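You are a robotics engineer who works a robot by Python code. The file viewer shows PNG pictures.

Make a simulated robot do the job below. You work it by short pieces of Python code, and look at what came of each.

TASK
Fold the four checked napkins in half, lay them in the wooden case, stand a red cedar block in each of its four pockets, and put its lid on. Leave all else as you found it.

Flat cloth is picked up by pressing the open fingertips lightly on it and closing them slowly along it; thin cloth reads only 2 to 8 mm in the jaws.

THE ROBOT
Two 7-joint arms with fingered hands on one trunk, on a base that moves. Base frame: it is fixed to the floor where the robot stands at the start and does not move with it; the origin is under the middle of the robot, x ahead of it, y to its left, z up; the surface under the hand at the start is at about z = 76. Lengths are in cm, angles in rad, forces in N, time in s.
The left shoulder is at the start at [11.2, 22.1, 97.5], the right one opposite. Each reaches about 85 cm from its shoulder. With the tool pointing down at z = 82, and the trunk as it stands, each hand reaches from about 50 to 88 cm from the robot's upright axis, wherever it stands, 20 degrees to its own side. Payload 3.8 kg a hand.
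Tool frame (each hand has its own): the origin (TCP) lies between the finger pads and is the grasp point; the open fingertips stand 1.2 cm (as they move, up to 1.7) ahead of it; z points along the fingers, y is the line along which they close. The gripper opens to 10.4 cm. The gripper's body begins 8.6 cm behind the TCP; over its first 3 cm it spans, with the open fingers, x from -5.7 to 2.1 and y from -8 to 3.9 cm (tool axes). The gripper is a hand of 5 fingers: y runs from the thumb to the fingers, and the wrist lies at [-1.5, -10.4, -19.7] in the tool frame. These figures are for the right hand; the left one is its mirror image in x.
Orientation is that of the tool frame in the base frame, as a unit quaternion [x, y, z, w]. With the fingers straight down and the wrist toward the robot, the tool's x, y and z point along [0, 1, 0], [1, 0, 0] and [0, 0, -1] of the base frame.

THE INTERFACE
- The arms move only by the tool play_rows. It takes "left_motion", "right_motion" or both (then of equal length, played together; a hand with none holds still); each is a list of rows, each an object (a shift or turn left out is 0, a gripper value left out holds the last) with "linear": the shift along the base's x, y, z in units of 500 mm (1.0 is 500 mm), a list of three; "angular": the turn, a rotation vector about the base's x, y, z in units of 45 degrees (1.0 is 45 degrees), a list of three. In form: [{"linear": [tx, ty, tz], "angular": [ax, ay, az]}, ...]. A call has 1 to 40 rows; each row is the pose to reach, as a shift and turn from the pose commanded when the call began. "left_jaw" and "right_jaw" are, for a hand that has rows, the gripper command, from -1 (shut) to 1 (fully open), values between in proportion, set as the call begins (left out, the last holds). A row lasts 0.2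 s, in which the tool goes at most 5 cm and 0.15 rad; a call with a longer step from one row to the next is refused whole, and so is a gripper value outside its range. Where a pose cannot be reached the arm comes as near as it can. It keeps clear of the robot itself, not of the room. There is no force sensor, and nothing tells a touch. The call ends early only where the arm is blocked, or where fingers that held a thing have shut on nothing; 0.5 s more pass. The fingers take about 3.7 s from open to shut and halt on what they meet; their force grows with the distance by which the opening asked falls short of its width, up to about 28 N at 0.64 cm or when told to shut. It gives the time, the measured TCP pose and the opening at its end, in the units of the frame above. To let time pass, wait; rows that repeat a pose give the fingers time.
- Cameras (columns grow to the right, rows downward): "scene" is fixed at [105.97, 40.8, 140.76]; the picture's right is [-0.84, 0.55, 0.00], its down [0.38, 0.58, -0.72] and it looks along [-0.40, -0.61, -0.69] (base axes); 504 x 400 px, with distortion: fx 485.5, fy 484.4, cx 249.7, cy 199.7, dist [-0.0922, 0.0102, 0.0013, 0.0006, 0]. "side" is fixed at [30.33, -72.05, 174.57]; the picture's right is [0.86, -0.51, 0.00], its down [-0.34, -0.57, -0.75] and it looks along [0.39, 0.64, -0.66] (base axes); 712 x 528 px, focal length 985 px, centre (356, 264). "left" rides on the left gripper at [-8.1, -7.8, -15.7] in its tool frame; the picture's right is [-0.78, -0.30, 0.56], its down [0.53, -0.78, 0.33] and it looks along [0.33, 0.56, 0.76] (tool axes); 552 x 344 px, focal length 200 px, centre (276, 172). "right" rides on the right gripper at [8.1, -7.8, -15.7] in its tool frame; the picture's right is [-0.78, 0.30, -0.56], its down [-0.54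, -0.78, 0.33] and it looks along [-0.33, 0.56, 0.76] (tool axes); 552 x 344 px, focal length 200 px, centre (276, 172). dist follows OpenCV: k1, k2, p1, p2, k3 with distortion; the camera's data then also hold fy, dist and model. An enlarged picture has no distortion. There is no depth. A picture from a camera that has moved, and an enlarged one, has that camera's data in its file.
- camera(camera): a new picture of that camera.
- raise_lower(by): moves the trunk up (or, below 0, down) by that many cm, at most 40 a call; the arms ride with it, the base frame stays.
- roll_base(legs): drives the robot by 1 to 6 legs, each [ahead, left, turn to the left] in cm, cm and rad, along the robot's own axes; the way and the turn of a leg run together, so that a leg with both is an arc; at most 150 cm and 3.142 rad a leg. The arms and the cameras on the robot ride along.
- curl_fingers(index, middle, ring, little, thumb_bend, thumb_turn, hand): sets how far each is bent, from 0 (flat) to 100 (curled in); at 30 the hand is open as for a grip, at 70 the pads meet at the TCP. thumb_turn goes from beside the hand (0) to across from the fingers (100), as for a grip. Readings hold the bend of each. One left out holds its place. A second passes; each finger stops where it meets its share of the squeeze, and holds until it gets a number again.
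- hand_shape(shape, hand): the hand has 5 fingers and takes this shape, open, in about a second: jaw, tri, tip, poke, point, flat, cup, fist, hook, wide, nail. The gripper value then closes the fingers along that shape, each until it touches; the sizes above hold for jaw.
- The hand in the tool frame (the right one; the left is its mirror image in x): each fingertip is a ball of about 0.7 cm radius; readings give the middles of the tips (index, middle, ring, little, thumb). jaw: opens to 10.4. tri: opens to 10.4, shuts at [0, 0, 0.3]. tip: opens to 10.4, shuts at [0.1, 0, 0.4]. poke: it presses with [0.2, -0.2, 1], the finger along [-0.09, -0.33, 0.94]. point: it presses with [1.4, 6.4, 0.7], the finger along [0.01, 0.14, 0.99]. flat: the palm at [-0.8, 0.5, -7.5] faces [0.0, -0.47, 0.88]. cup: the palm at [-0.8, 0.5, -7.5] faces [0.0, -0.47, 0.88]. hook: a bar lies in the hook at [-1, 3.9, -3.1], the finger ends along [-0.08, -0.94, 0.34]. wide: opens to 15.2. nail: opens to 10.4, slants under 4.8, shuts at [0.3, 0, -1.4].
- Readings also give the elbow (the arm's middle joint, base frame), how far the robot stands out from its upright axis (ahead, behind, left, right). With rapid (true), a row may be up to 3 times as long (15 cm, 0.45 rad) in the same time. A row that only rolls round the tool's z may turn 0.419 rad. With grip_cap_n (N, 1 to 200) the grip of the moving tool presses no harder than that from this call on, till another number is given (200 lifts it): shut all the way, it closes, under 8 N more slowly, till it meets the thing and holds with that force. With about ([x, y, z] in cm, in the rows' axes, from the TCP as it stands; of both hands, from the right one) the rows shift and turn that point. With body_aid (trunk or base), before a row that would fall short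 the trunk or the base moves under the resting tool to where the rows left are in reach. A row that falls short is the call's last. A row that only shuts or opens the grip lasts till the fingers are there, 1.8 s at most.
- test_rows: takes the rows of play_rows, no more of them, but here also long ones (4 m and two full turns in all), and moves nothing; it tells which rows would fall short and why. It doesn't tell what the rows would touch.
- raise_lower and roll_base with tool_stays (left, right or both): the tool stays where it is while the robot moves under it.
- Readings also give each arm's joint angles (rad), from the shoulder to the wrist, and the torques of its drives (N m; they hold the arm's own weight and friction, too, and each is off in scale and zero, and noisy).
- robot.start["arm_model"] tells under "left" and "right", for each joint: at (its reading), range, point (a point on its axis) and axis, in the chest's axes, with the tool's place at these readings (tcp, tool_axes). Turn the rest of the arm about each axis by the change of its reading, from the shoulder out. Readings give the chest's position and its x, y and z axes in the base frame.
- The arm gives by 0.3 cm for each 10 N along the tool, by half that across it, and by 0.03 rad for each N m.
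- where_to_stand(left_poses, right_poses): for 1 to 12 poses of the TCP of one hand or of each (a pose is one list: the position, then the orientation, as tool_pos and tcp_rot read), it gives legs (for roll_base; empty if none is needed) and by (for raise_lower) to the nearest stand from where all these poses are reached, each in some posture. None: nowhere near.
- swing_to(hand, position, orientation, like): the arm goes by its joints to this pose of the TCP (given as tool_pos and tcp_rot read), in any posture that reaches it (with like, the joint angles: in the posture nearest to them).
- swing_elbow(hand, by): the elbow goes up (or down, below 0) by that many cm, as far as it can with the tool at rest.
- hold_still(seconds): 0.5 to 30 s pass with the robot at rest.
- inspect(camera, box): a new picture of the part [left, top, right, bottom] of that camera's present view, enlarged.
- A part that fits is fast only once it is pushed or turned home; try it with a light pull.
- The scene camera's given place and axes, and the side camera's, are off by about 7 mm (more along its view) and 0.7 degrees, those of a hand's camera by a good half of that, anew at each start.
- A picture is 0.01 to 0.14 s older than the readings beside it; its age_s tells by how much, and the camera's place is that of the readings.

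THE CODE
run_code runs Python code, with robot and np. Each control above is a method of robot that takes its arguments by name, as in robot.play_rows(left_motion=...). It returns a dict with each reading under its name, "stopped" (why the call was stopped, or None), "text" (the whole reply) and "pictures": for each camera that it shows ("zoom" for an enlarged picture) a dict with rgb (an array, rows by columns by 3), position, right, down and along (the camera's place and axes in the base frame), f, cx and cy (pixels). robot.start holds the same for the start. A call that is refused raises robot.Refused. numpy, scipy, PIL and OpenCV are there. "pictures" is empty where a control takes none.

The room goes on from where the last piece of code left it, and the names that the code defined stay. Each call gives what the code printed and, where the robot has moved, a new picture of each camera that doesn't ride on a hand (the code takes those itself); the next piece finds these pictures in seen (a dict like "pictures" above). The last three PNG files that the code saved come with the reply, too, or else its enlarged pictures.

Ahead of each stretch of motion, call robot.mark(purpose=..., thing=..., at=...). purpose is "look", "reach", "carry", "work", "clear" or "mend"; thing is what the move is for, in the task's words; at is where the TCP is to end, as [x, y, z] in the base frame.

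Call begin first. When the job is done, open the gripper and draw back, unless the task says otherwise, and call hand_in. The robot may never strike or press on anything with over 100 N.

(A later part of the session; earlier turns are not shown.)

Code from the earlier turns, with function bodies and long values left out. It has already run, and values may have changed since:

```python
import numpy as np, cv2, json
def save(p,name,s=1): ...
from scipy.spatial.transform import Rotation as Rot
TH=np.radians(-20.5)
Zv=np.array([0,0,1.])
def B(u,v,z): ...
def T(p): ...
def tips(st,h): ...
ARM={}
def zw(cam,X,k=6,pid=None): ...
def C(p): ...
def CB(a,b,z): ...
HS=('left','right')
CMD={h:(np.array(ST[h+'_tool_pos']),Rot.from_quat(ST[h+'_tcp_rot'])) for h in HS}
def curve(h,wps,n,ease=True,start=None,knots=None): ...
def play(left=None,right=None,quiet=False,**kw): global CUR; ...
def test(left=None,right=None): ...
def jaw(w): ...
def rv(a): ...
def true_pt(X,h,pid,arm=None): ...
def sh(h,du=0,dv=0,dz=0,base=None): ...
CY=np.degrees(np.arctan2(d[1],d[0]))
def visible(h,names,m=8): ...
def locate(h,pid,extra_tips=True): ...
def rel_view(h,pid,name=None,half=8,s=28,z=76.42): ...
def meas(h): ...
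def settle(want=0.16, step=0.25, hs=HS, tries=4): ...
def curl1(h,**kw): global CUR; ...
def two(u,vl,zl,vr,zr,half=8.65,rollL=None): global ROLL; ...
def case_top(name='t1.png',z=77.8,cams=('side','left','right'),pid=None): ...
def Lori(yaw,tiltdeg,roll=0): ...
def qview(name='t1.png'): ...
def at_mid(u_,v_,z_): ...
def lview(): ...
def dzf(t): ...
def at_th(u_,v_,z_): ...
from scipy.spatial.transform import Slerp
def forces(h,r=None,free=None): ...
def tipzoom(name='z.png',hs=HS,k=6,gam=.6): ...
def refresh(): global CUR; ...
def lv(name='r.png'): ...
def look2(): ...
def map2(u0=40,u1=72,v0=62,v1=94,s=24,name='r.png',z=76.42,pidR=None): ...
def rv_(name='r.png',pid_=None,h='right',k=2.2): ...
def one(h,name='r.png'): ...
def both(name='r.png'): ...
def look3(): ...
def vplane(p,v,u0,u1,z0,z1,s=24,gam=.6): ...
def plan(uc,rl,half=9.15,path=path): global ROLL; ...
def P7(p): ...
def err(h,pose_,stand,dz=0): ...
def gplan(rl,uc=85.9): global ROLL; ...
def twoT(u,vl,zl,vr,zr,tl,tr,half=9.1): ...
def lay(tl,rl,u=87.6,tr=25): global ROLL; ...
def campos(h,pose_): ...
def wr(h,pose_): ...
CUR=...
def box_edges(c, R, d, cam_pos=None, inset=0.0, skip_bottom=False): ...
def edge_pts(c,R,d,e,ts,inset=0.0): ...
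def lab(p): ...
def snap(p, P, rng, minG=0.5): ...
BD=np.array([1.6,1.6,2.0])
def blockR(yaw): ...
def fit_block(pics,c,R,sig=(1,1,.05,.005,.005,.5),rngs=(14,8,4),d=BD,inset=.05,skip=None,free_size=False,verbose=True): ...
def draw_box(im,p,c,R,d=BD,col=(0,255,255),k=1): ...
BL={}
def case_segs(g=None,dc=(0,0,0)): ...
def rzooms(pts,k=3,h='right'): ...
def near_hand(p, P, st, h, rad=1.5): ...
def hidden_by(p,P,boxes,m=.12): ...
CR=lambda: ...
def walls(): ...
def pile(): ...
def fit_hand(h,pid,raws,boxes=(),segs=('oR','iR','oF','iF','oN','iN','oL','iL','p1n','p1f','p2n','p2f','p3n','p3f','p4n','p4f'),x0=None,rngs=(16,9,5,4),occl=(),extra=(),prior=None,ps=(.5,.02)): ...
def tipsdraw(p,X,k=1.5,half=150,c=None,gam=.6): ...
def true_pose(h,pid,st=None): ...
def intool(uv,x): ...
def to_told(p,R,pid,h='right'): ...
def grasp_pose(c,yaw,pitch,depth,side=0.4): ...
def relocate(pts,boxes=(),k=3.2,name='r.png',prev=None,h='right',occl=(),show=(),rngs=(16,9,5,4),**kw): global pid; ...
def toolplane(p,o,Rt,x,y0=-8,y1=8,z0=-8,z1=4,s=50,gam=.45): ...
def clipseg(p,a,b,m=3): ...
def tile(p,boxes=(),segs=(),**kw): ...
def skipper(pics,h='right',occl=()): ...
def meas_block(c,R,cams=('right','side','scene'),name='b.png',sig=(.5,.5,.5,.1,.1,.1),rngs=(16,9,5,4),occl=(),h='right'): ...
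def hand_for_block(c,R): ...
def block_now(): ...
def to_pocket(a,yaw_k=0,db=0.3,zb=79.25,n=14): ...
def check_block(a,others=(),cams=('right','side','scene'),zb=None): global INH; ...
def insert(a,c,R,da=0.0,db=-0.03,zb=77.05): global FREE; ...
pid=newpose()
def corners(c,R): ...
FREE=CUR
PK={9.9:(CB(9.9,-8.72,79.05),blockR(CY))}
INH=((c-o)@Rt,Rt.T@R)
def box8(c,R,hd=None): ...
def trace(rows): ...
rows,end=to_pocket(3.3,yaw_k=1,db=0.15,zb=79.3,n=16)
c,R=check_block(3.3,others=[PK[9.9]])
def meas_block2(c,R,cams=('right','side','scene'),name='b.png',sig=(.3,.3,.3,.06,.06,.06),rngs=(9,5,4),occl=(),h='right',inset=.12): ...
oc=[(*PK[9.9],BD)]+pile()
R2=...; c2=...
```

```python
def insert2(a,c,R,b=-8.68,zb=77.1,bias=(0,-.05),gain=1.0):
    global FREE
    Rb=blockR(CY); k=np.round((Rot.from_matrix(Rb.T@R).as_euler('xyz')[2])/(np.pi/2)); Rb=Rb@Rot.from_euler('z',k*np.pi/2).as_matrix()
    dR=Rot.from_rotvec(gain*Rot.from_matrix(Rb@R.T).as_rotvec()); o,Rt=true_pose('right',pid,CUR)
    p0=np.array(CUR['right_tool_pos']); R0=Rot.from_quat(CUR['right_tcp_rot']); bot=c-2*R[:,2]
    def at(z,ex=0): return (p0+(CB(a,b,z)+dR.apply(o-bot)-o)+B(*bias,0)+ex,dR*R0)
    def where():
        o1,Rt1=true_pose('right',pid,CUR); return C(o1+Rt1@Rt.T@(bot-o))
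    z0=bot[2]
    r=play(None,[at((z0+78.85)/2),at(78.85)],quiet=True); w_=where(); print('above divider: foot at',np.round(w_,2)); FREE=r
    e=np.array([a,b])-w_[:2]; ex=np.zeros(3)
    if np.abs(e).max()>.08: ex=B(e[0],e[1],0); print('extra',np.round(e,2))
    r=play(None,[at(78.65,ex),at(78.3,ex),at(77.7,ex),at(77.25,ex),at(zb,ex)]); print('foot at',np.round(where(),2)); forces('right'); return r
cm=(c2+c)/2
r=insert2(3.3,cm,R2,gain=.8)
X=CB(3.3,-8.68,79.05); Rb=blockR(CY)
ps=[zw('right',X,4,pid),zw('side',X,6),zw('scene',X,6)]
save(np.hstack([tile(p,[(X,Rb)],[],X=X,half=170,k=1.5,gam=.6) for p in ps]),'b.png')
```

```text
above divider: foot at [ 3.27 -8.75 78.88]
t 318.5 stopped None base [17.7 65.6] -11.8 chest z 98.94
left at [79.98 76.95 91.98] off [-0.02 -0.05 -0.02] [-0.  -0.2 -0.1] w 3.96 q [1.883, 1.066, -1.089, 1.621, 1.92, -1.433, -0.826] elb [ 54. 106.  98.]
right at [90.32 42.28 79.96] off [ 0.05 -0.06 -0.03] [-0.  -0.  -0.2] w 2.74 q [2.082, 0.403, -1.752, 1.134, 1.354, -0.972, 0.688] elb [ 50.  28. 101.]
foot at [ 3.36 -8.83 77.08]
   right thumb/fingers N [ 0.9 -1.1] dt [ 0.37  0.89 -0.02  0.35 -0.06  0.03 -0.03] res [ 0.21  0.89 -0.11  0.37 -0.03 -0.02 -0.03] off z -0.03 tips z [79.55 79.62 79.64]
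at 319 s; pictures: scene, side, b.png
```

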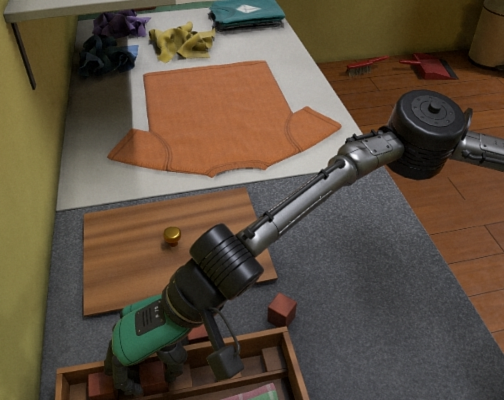

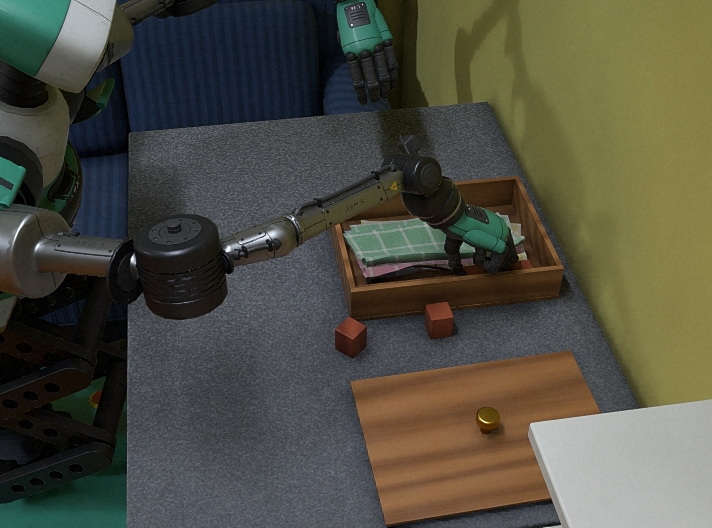

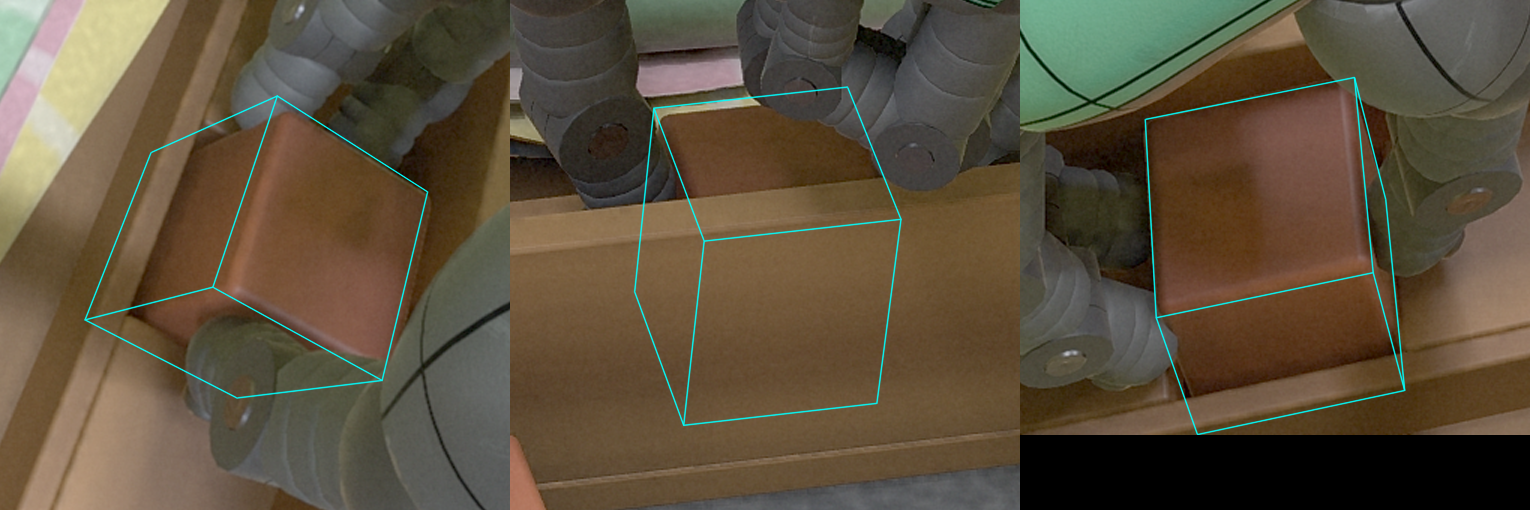

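```python
PK[3.3]=(CB(3.3,-8.75,79.05),blockR(CY))
c,R=BL['b2']
c2_,R2_=meas_block(c,R,cams=('side',),sig=(.3,.3,.001,.001,.001,.1),name='b.png'); BL['b2']=(c2_,R2_)
yaw2=np.degrees(Rot.from_matrix(R2_).as_euler('xyz')[2]-TH)
g=to_told(*grasp_pose(c2_,yaw2,0,1.05),pid); hov=(g[0]+3.1*Zv,g[1])
p0,R0=CMD['right']; S_=Slerp([0,1],Rot.concatenate([R0,g[1]]))
def lerp(f,z): p=p0*(1-f)+hov[0]*f; return (np.array([p[0],p[1],z]),S_(f))
rows=curve('right',[(p0+2.5*Zv,R0),lerp(.04,84.3),lerp(.5,85.0),lerp(.96,84.2),hov],11)
print(test(None,rows)[:60])
robot.mark(purpose='clear',thing='red cedar block',at=list(map(float,p0+4*Zv)))
r=play(None,[sh('right')],right_jaw=jaw(3.7),quiet=True)
robot.mark(purpose='reach',thing='red cedar block',at=list(map(float,g[0])))
r=play(None,rows)
raws=relocate([c2_,CB(-3.3,-9,80.5),CB(5,-9,80.5)],[BL['b2']],show=[PK[9.9],PK[3.3]],occl=[(*PK[9.9],BD),(*PK[3.3],BD)])
print(np.round((true_pt(tips(CUR,'right'),'right',pid)[[0,1,4]]-c2_)@R2_,2).tolist())
```

```text
block [83.49 37.17 78.15] rpy [ 0.1 -0.2  1.1] half [1.6 1.6 2. ] n 80 med 0.59
every row is in reach
right fingertips at the last pose, as 
t 322.7 stopped None base [17.7 65.6] -11.8 chest z 98.94
left at [79.97 76.95 91.99] off [-0.03 -0.05 -0.01] [-0.  -0.2 -0.1] w 3.96 q [1.883, 1.066, -1.089, 1.623, 1.92, -1.433, -0.824] elb [ 54. 106.  98.]
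right at [83.37 36.5  82.23] off [-0.   -0.01 -0.  ] [ 0.2  0.  -0.1] w 3.61 q [2.143, 0.738, -1.73, 1.497, 1.372, -1.007, 0.648] elb [ 43.  20. 102.]
right tcp off [0.16 1.04 0.28] rot [-1.28 -0.11  1.24] n 341 med px 0.57
[[2.63, 1.14, 3.9], [2.71, -0.49, 3.93], [-2.61, 0.4, 4.11]]
at 323 s; pictures: scene, side, b.png, r.png
```

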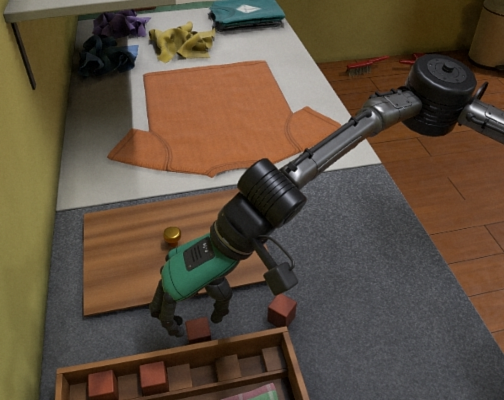

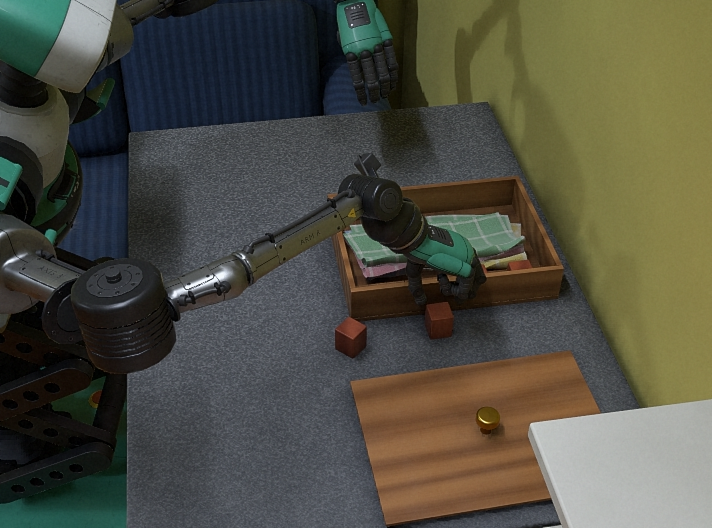

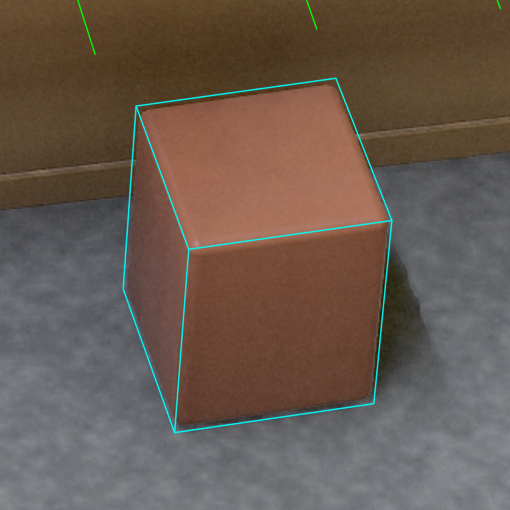

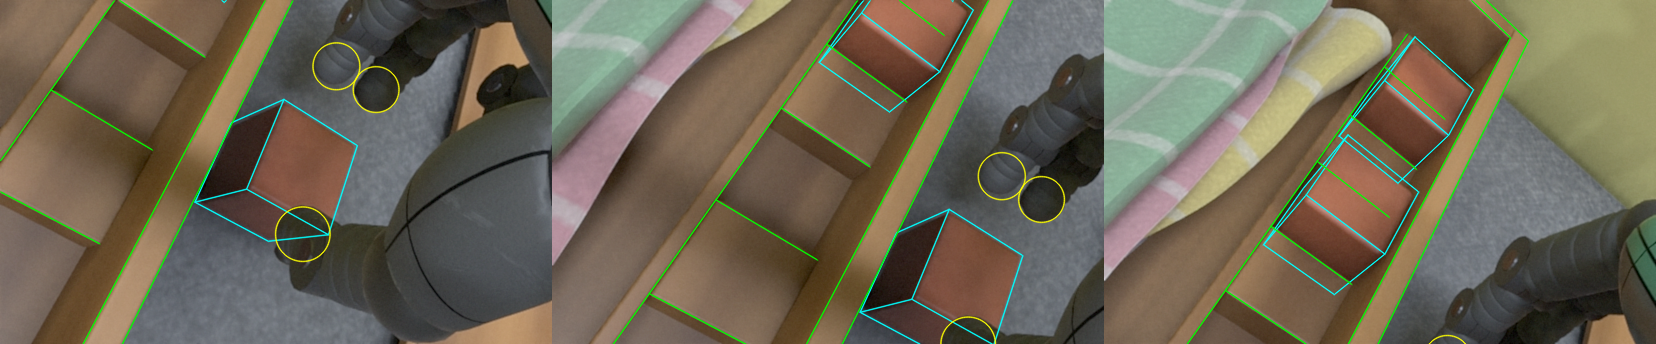

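```python
g=to_told(*grasp_pose(c2_,yaw2,0,1.05,side=.35),pid)
rows=curve('right',[(g[0]+2.0*Zv,g[1]),g],5)
r=play(None,rows,right_jaw=jaw(4.3),quiet=True)
Xt=true_pt(tips(CUR,'right'),'right',pid); print('tips in block',np.round((Xt-c2_)@R2_,2)[[0,1,4]].tolist())
r=play(None,[g],right_jaw=-1,grip_cap_n=8)
Xt=true_pt(tips(CUR,'right'),'right',pid); print('tips in block',np.round((Xt-c2_)@R2_,2)[[0,1,4]].tolist())
OC=[(*PK[k],BD) for k in PK]
raws=relocate([c2_,CB(-3.3,-9,80.5),CB(5,-9,80.5)],[],show=list(PK.values())+[BL['b2']],occl=[(c2_,R2_,BD+.25)]+OC)
c,R=meas_block(c2_,R2_,cams=('right','side','scene'),sig=(.3,.3,.05,.03,.03,.1))
o,Rt=true_pose('right',pid); INH=((c-o)@Rt,Rt.T@R); print(np.round(INH[0],2))
rows,end=to_pocket(-3.3,yaw_k=0,db=0.25,zb=79.3,n=14)
print(test(None,rows)[:60]); trace(rows)
```

```text
tips in block [[2.72, 1.16, 0.89], [2.89, -0.72, 0.91], [-2.95, 0.23, 1.05]]
t 325.5 stopped None base [17.7 65.6] -11.8 chest z 98.91
left at [79.97 76.95 91.98] off [-0.03 -0.05 -0.02] [-0.  -0.2 -0.1] w 3.96 q [1.885, 1.066, -1.089, 1.623, 1.92, -1.435, -0.824] elb [ 54. 106.  98.]
right at [83.33 36.41 79.19] off [-0.   -0.07  0.01] [ 0.  -0.  -0.1] w 2.76 q [2.117, 0.74, -1.775, 1.511, 1.33, -0.951, 0.693] elb [ 43.  20. 101.]
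tips in block [[2.11, 1.09, 0.95], [2.05, -0.73, 0.92], [-2.08, 0.22, 1.05]]
right tcp off [0.14 1.04 0.42] rot [-1.68  0.35  1.11] n 209 med px 0.53
block [83.4  37.16 78.23] rpy [-1.7  0.3  2. ] half [1.6 1.6 2. ] n 104 med 0.81
[-0.28 -0.05  1.37]
every row is in reach
right fingertips at the last pose, as 
[ -3.58 -14.64  78.78] zmin 76.73 b -16.38 -12.91
[ -3.57 -14.62  79.62] zmin 77.56 b -16.36 -12.88
[ -3.57 -14.59  80.67] zmin 78.61 b -16.33 -12.85
[ -3.56 -14.53  81.91] zmin 79.86 b -16.26 -12.79
[ -3.54 -14.15  83.51] zmin 81.46 b -15.88 -12.43
[ -3.52 -13.5   84.88] zmin 82.83 b -15.21 -11.79
[ -3.5  -12.56  85.31] zmin 83.28 b -14.25 -10.88
[ -3.45 -10.87  85.49] zmin 83.46 b -12.52 -9.22
[-3.41 -9.27 85.54] zmin 83.53 b -10.89 -7.65
[-3.39 -8.27 84.82] zmin 82.82 b -9.88 -6.67
[-3.4  -8.09 83.59] zmin 81.59 b -9.69 -6.49
[-3.4  -8.13 82.57] zmin 80.57 b -9.73 -6.53
[-3.4  -8.19 81.71] zmin 79.71 b -9.79 -6.59
[-3.41 -8.26 81.11] zmin 79.11 b -9.86 -6.66
at 326 s; pictures: scene, side, r.png, b.png
```

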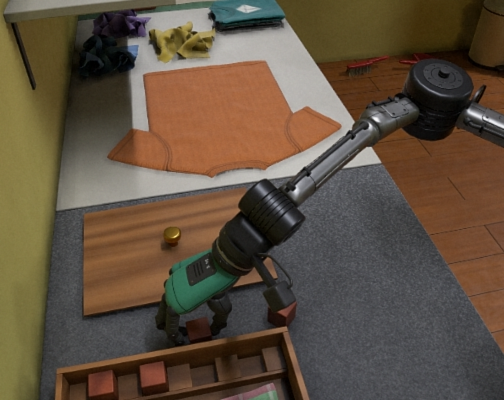

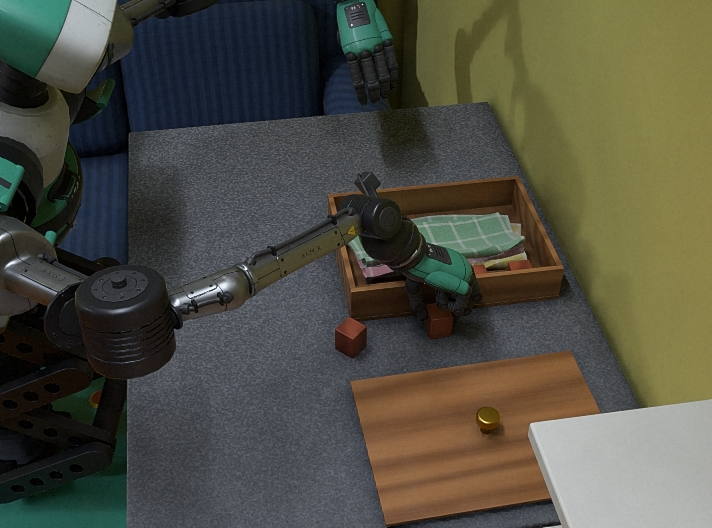

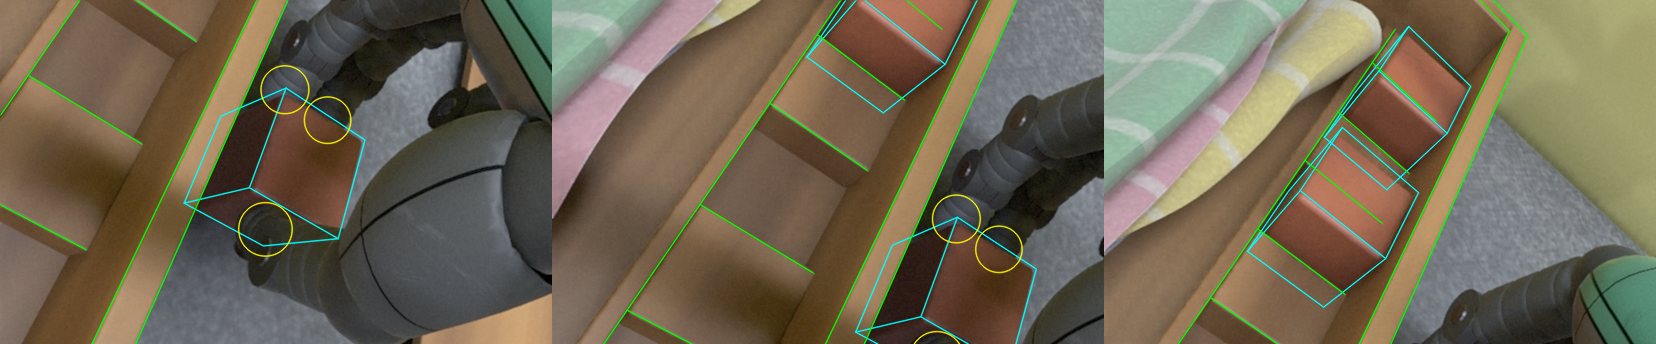

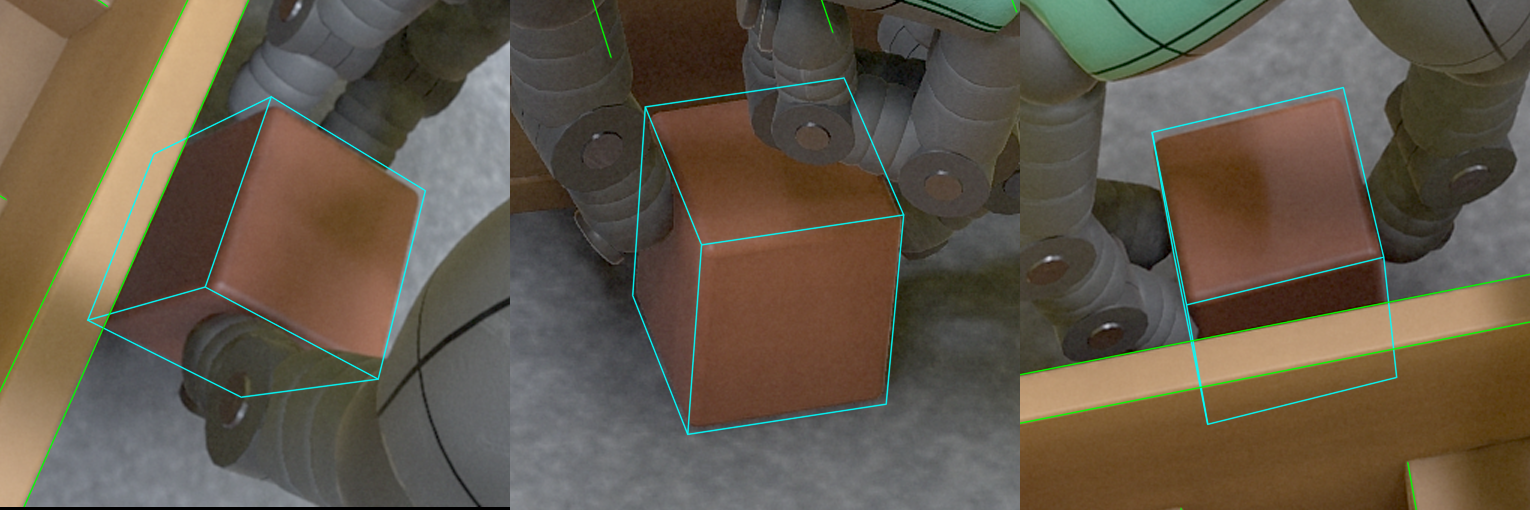

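```python
c=B(83.42,37.17,78.17); R=blockR(1.7)
o,Rt=true_pose('right',pid); INH=((c-o)@Rt,Rt.T@R)
rows,end=to_pocket(-3.3,yaw_k=0,db=0.15,zb=79.35,n=14)
robot.mark(purpose='carry',thing='red cedar block',at=list(map(float,end[0])))
r=play(None,rows)
c,R=block_now()
raws=relocate([CB(1,-9,80.5),CB(-7,-9,79),CB(6,-9,80.5)],[],show=list(PK.values())+[(c,R)],occl=[(c,R,BD+.25)]+OC)
c,R=block_now(); print('by hand',np.round(C(c-2*R[:,2]),2)); cH,RH=c,R
c1,R1=meas_block2(c,R,occl=OC+pile(),inset=.05,sig=(.3,.3,.15,.03,.03,.04))
c2,R2=meas_block2(c,R,occl=OC+pile(),inset=.12,sig=(.3,.3,.15,.03,.03,.04))
```

```text
t 329.0 stopped None base [17.7 65.6] -11.8 chest z 99.02
left at [79.98 76.95 91.96] off [-0.02 -0.05 -0.04] [-0.  -0.2 -0.1] w 3.96 q [1.88, 1.066, -1.091, 1.621, 1.92, -1.433, -0.826] elb [ 54. 106.  98.]
right at [83.69 42.61 82.39] off [ 0.01 -0.06  0.02] [-0.1  0.2  0.2] w 2.76 q [2.173, 0.604, -1.763, 1.51, 1.311, -1.054, 0.862] elb [ 46.  23. 103.]
right tcp off [0.08 0.98 0.23] rot [-1.86  0.09  1.04] n 66 med px 0.41
by hand [-3.34 -8.59 79.18]
block [83.66 43.27 81.26] rpy [ 1.4  1.8 -1.7] half [1.6 1.6 2. ] n 84 med 0.65
bottom [[-5.09, -10.13, 79.27], [-5.04, -6.94, 79.35], [-1.89, -10.18, 79.17], [-1.84, -6.99, 79.25]] centre [-3.46 -8.56 79.26]
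block [83.72 43.3  81.41] rpy [0.6 0.5 0.9] half [1.6 1.6 2. ] n 84 med 0.63
bottom [[-4.91, -10.21, 79.41], [-5.01, -7.01, 79.45], [-1.72, -10.11, 79.38], [-1.81, -6.92, 79.42]] centre [-3.36 -8.56 79.41]
at 329 s; pictures: scene, side, r.png, b.png
```

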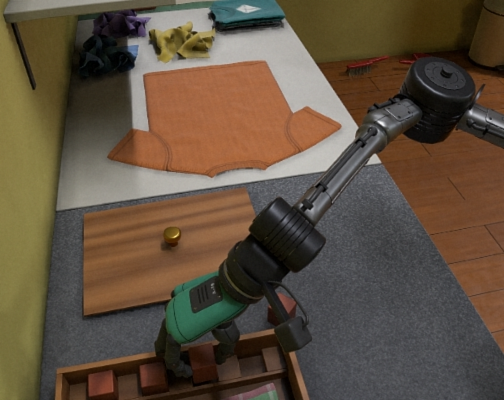

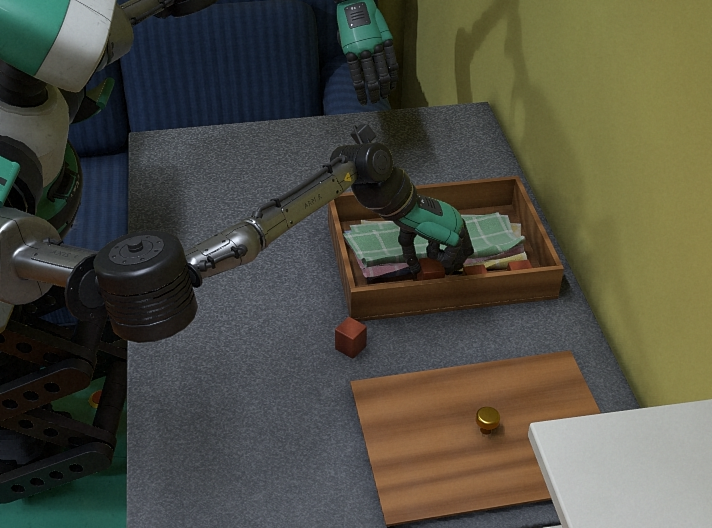

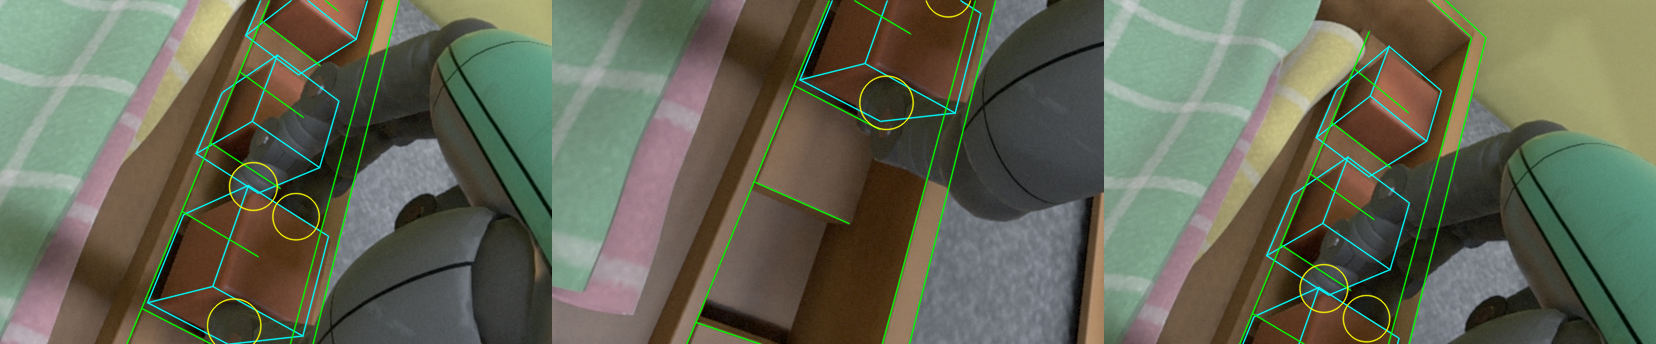

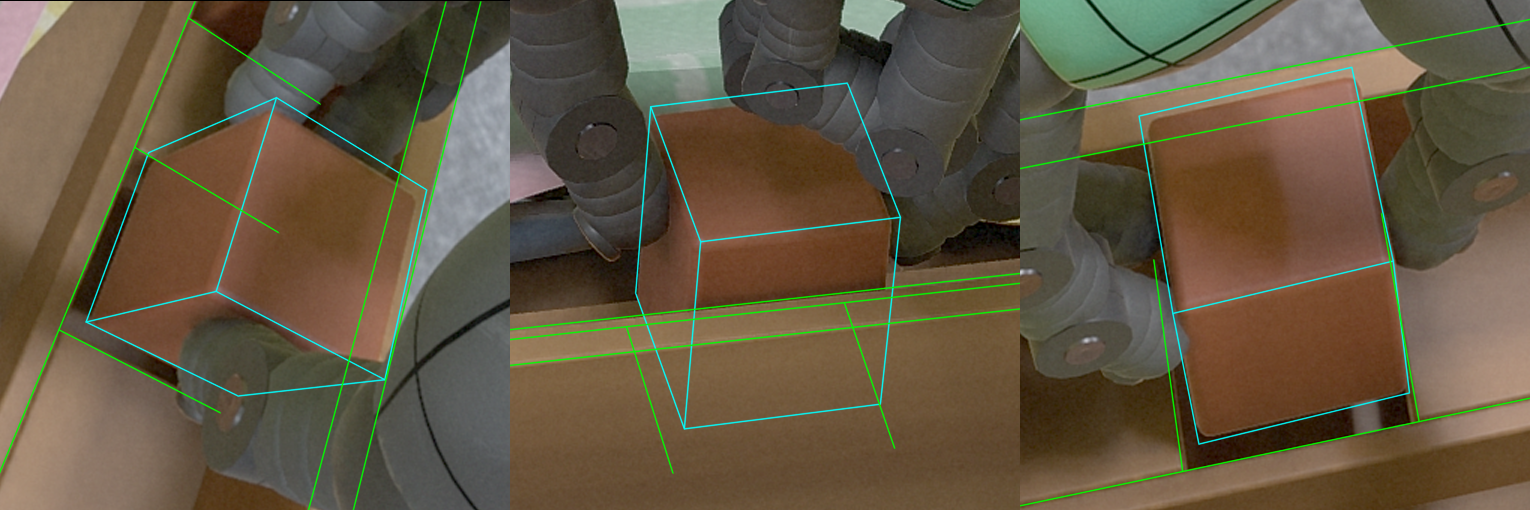

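```python
cm=(c1+c2)/2; Rm=Rot.concatenate([Rot.from_matrix(R1),Rot.from_matrix(R2),Rot.from_matrix(RH)]).mean().as_matrix()
r=insert2(-3.3,cm,Rm,b=-8.67,bias=(0,-.02),gain=.8)
X=CB(-3.3,-8.72,79.05); Rb=blockR(CY)
ps=[zw('right',X,4,pid),zw('side',X,6),zw('scene',X,6)]
save(np.hstack([tile(p,[(X,Rb)],[],X=X,half=170,k=1.5,gam=.6) for p in ps]),'b.png')
c,R=BL['b1']
c1_,R1_=meas_block(c,R,cams=('side','scene'),sig=(.3,.3,.001,.001,.001,.1),name='b1.png')
```

```text
above divider: foot at [-3.27 -8.76 78.87]
extra [-0.03  0.09]
t 331.2 stopped None base [17.7 65.6] -11.8 chest z 99.02
left at [79.98 76.94 91.97] off [-0.02 -0.06 -0.03] [-0.  -0.2 -0.1] w 3.96 q [1.88, 1.066, -1.091, 1.621, 1.92, -1.433, -0.826] elb [ 54. 106.  98.]
right at [83.69 42.55 80.16] off [-0.03 -0.06  0.01] [ 0.2 -0.  -0.1] w 2.76 q [2.138, 0.607, -1.778, 1.527, 1.251, -1.025, 0.904] elb [ 46.  23. 102.]
foot at [-3.36 -8.72 77.11]
   right thumb/fingers N [ 3.1 -2.5] dt [ 0.17  0.07 -0.24  0.61 -0.19 -0.13  0.09] res [ 0.37  0.08 -0.08  0.59 -0.14 -0.16  0.1 ] off z 0.01 tips z [79.83 79.77 79.88]
block [70.85 36.06 78.15] rpy [ 0.1  0.  43.1] half [1.6 1.6 2. ] n 121 med 0.63
at 331 s; pictures: scene, side, b.png, b1.png
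```

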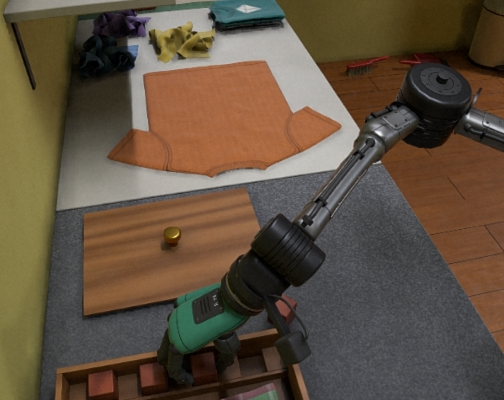

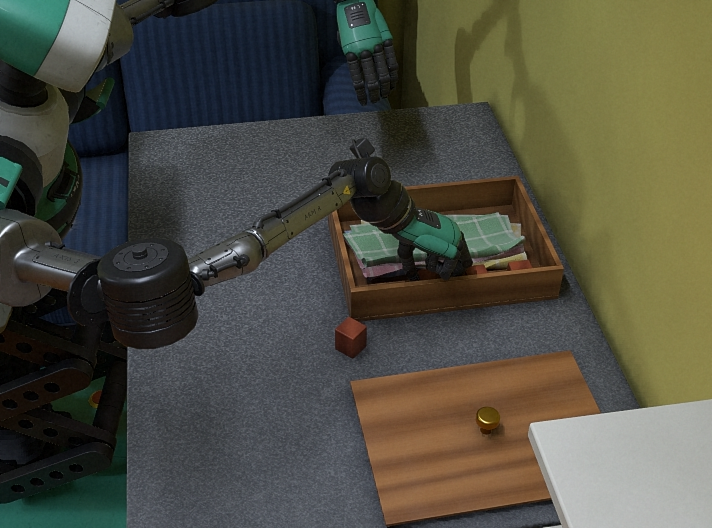

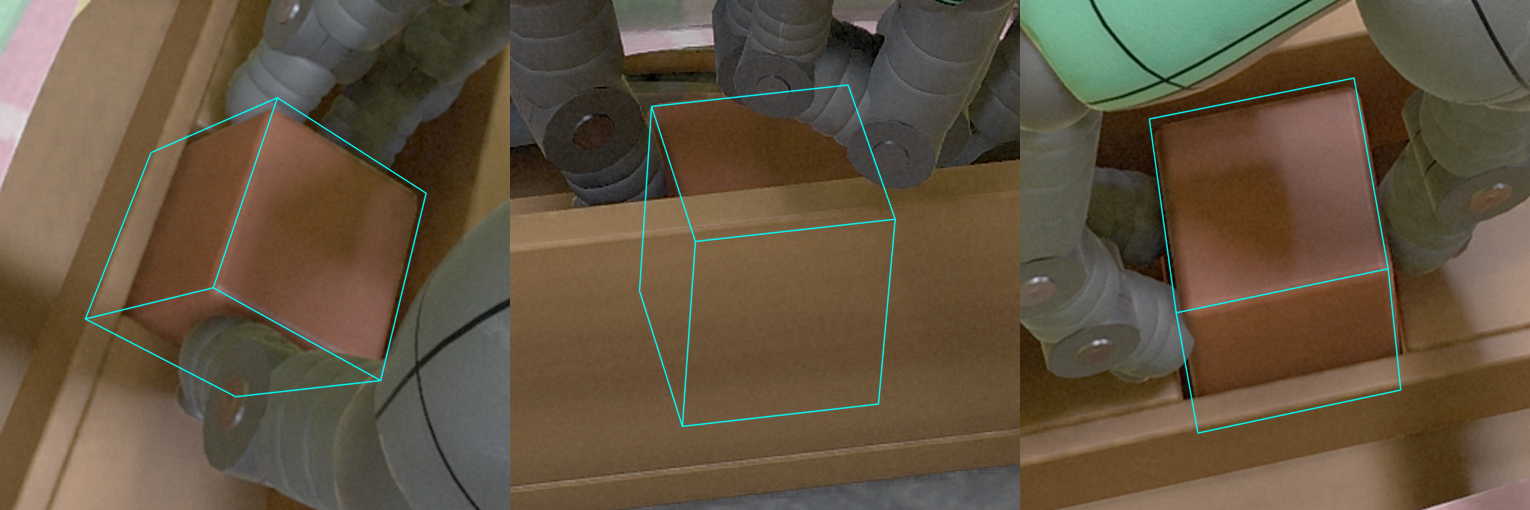

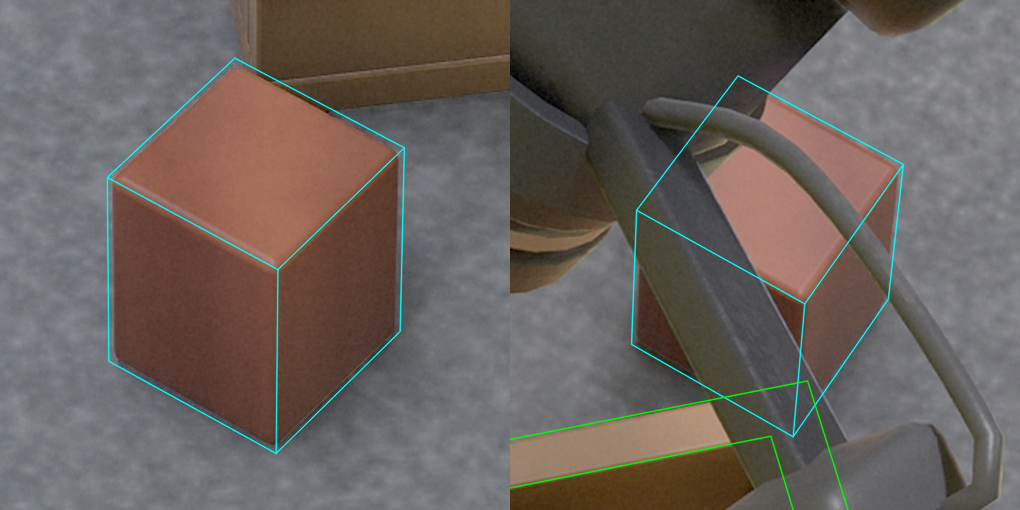

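```python
PK[-3.3]=(CB(-3.3,-8.72,79.05),blockR(CY)); OC=[(*PK[k],BD) for k in PK]
c1_,R1_=BL['b1']
p0,R0=CMD['right']
for yw in (43.0,-47.0):
    g=to_told(*grasp_pose(c1_,yw,0,1.05,side=.35),pid); hov=(g[0]+3.1*Zv,g[1]); S_=Slerp([0,1],Rot.concatenate([R0,g[1]]))
    rows=curve('right',[(p0+2.5*Zv,R0),lerp(.03,84.6),lerp(.5,85.6),lerp(.97,84.2),hov],14)
    print(yw,test(None,rows+[g])[:500])
print([(j['range']) for j in robot.start['arm_model']['right']['joints']] if 'joints' in robot.start['arm_model']['right'] else robot.start['arm_model']['right'])
```

```text
43.0 every row is in reach
right fingertips at the last pose, as now bent (base frame): [[80.0, 10.0, 78.9], [80.7, 8.3, 78.9], [78.8, 5.7, 85.7], [79.1, 4.5, 86.2], [76.4, 7.6, 78.9]]
-47.0 every row is in reach
right fingertips at the last pose, as now bent (base frame): [[80.5, 6.6, 78.8], [78.8, 5.9, 78.8], [76.3, 7.6, 85.7], [75.1, 7.2, 86.2], [78.1, 10.1, 79.0]]
{'at': [0.31224, 1.95547, 0.64088, 2.36091, 1.71705, -1.29626, 1.01264], 'range': [[-1.15192, 2.96706], [-0.40143, 2.56563], [-2.56563, 2.56563], [0.03491, 2.51327], [-2.86234, 2.86234], [-2.00713, 2.00713], [-3.00197, 3.00197]], 'point': [[3.96, -15.21, 0.02], [3.96, -22.11, 0.02], [2.95, -30.23, 3.14], [2.34, -48.51, 12.73], [8.58, -41.4, 18.16], [19.7, -23.2, 24.65], [24.36, -23.17, 21.72]], 'axis': [[0.0, -1.0, 0.0], [-0.9515, 0.0, -0.3076], [-0.1154, -0.9269, 0.3571], [-0.7975, 0.3008, 0.523], [0.4988, 0.8164, 0.2911], [0.4521, -0.5316, 0.7163], [0.847, 0.0041, -0.5315]], 'slides': [False, False, False, False, False, False, False], 'tcp': [36.49, -21.6, 9.95], 'tool_axes': [[-0.0023, 1.0, 0.0041], [0.9343, 0.0007, 0.3566], [0.3566, 0.0046, -0.9342]]}
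at 331 s; pictures: scene, side
```

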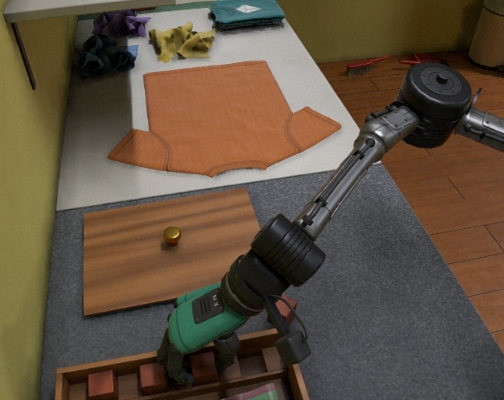

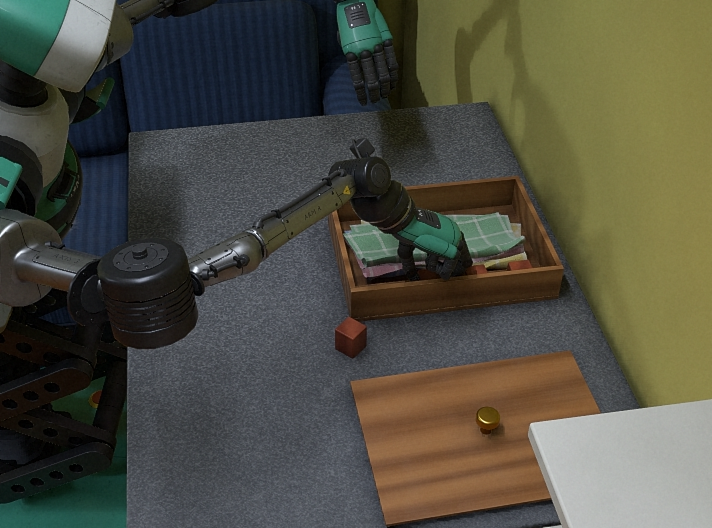

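```python
robot.mark(purpose='clear',thing='red cedar block',at=list(map(float,p0+4*Zv)))
r=play(None,[sh('right')],right_jaw=jaw(3.7),quiet=True)
robot.mark(purpose='reach',thing='red cedar block',at=list(map(float,g[0])))
r=play(None,rows)
raws=relocate([c1_,CB(-11,-9,80.5),CB(-3,-9,80.5)],[BL['b1']],show=list(PK.values()),occl=OC)
print(np.round((true_pt(tips(CUR,'right'),'right',pid)[[0,1,4]]-c1_)@R1_,2).tolist())
```

```text
t 336.0 stopped None base [17.7 65.6] -11.8 chest z 98.87
left at [79.98 76.95 91.95] off [-0.02 -0.05 -0.05] [-0.  -0.2 -0.1] w 3.96 q [1.885, 1.066, -1.089, 1.623, 1.92, -1.435, -0.824] elb [ 54. 106.  98.]
right at [70.97 35.24 82.27] off [-0.04 -0.07 -0.05] [-0.  -0.2 -0.3] w 3.54 q [2.325, 0.857, -1.862, 1.99, 1.178, -1.562, 1.766] elb [ 40.  18. 105.]
right tcp off [0.11 0.57 0.28] rot [-1.06 -0.37  1.1 ] n 247 med px 0.64
[[0.8, -2.85, 4.02], [-0.91, -2.93, 3.98], [0.11, 2.28, 4.14]]
at 336 s; pictures: scene, side, r.png
```

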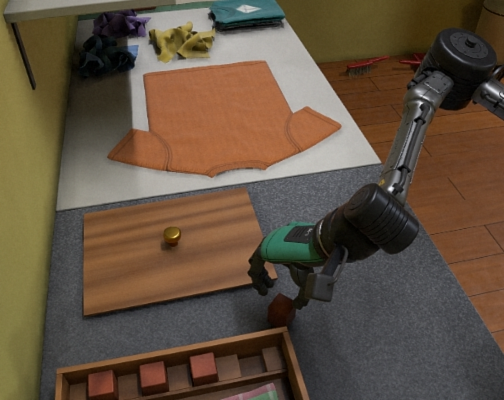

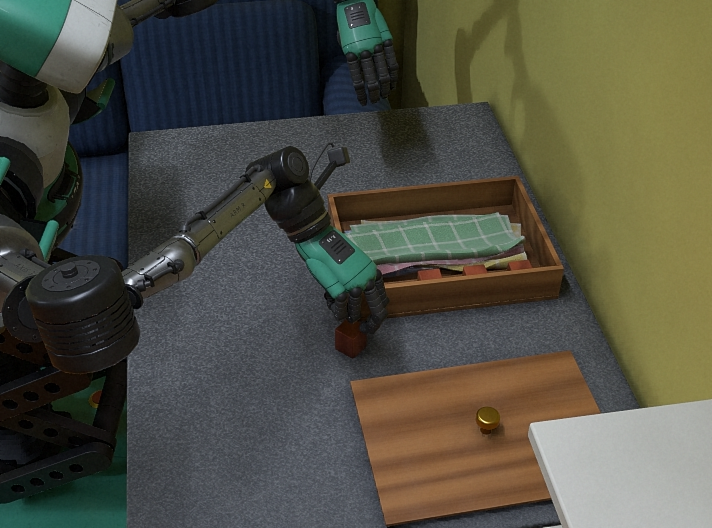

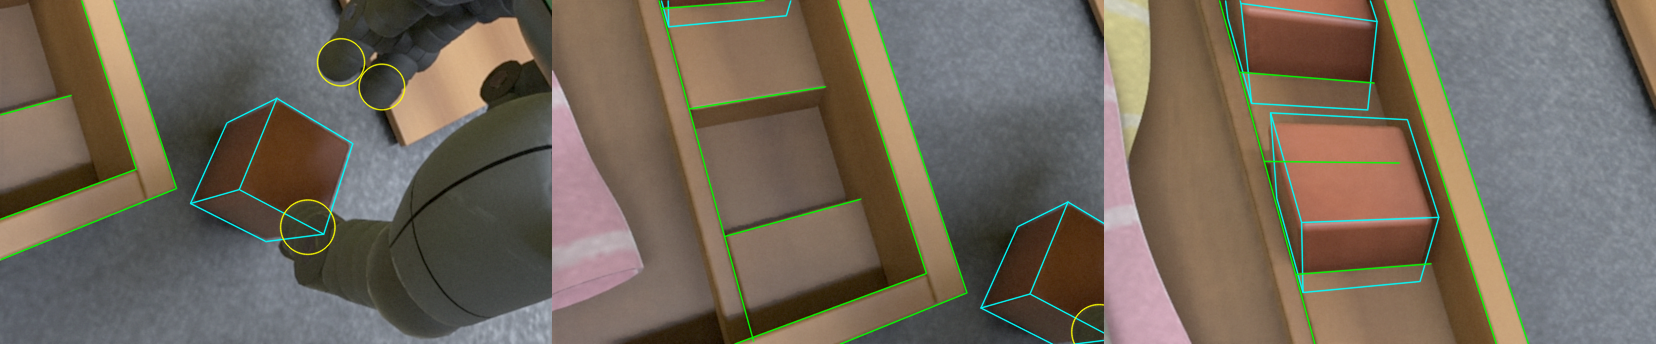

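```python
g=to_told(*grasp_pose(c1_,-47,0,1.05,side=.35),pid)
rows=curve('right',[(g[0]+2.0*Zv,g[1]),g],6)
r=play(None,rows,right_jaw=jaw(4.3),quiet=True)
Xt=true_pt(tips(CUR,'right'),'right',pid); print('tips in block',np.round((Xt-c1_)@R1_,2)[[0,1,4]].tolist())
r=play(None,[g],right_jaw=-1,grip_cap_n=8)
Xt=true_pt(tips(CUR,'right'),'right',pid); print('tips in block',np.round((Xt-c1_)@R1_,2)[[0,1,4]].tolist())
raws=relocate([c1_,CB(-11,-9,80.5),CB(-3,-9,80.5)],[],show=list(PK.values())+[BL['b1']],occl=[(c1_,R1_,BD+.25)]+OC)
c,R=meas_block(c1_,R1_,cams=('right','side','scene'),sig=(.3,.3,.03,.01,.01,.1))
o,Rt=true_pose('right',pid); INH=((c-o)@Rt,Rt.T@R); print(np.round(INH[0],2))
rows,end=to_pocket(-9.9,yaw_k=1,db=0.0,zb=79.35,n=16)
print(test(None,rows)[:60]); trace(rows)
```

```text
tips in block [[1.09, -2.97, 0.82], [-0.57, -2.99, 0.85], [0.31, 2.81, 0.93]]
t 339.0 stopped None base [17.7 65.6] -11.8 chest z 98.88
left at [79.97 76.95 91.98] off [-0.03 -0.05 -0.02] [-0.  -0.2 -0.1] w 3.96 q [1.885, 1.066, -1.089, 1.623, 1.92, -1.435, -0.824] elb [ 54. 106.  98.]
right at [70.98 35.69 79.14] off [-0.01 -0.04 -0.02] [-0.3  0.1 -0.2] w 2.88 q [2.265, 0.829, -1.887, 1.988, 1.122, -1.548, 1.808] elb [ 41.  18. 104.]
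tips in block [[1.11, -2.22, 0.86], [-0.58, -2.21, 0.89], [0.28, 2.11, 0.93]]
right tcp off [0.07 0.61 0.5 ] rot [-1.41 -0.03  0.94] n 116 med px 0.54
block [70.79 36.07 78.28] rpy [-0.2  0.8 43.4] half [1.6 1.6 2. ] n 120 med 0.89
[-0.33 -0.01  1.37]
every row is in reach
right fingertips at the last pose, as 
[-16.16 -15.92  79.12] zmin 77.1 b -18.2 -13.65
[-16.17 -15.9   80.26] zmin 78.24 b -18.17 -13.62
[-16.17 -15.86  81.56] zmin 79.55 b -18.14 -13.59
[-15.92 -15.55  83.12] zmin 81.11 b -17.82 -13.27
[-15.37 -14.83  84.65] zmin 82.64 b -17.08 -12.57
[-14.77 -14.09  85.21] zmin 83.2 b -16.31 -11.86
[-14.2  -13.39  85.34] zmin 83.33 b -15.56 -11.21
[-13.6  -12.65  85.44] zmin 83.43 b -14.76 -10.54
[-12.96 -11.87  85.51] zmin 83.5 b -13.89 -9.84
[-12.3  -11.05  85.55] zmin 83.54 b -12.98 -9.12
[-11.62 -10.2   85.55] zmin 83.55 b -12.03 -8.38
[-10.93  -9.35  85.54] zmin 83.54 b -11.07 -7.63
[-10.08  -8.31  84.4 ] zmin 82.4 b -9.93 -6.69
[-10.03  -8.28  83.16] zmin 81.16 b -9.88 -6.68
[-10.03  -8.35  82.03] zmin 80.03 b -9.95 -6.75
[-10.03  -8.43  81.17] zmin 79.17 b -10.03 -6.83
at 339 s; pictures: scene, side, r.png, b.png
```

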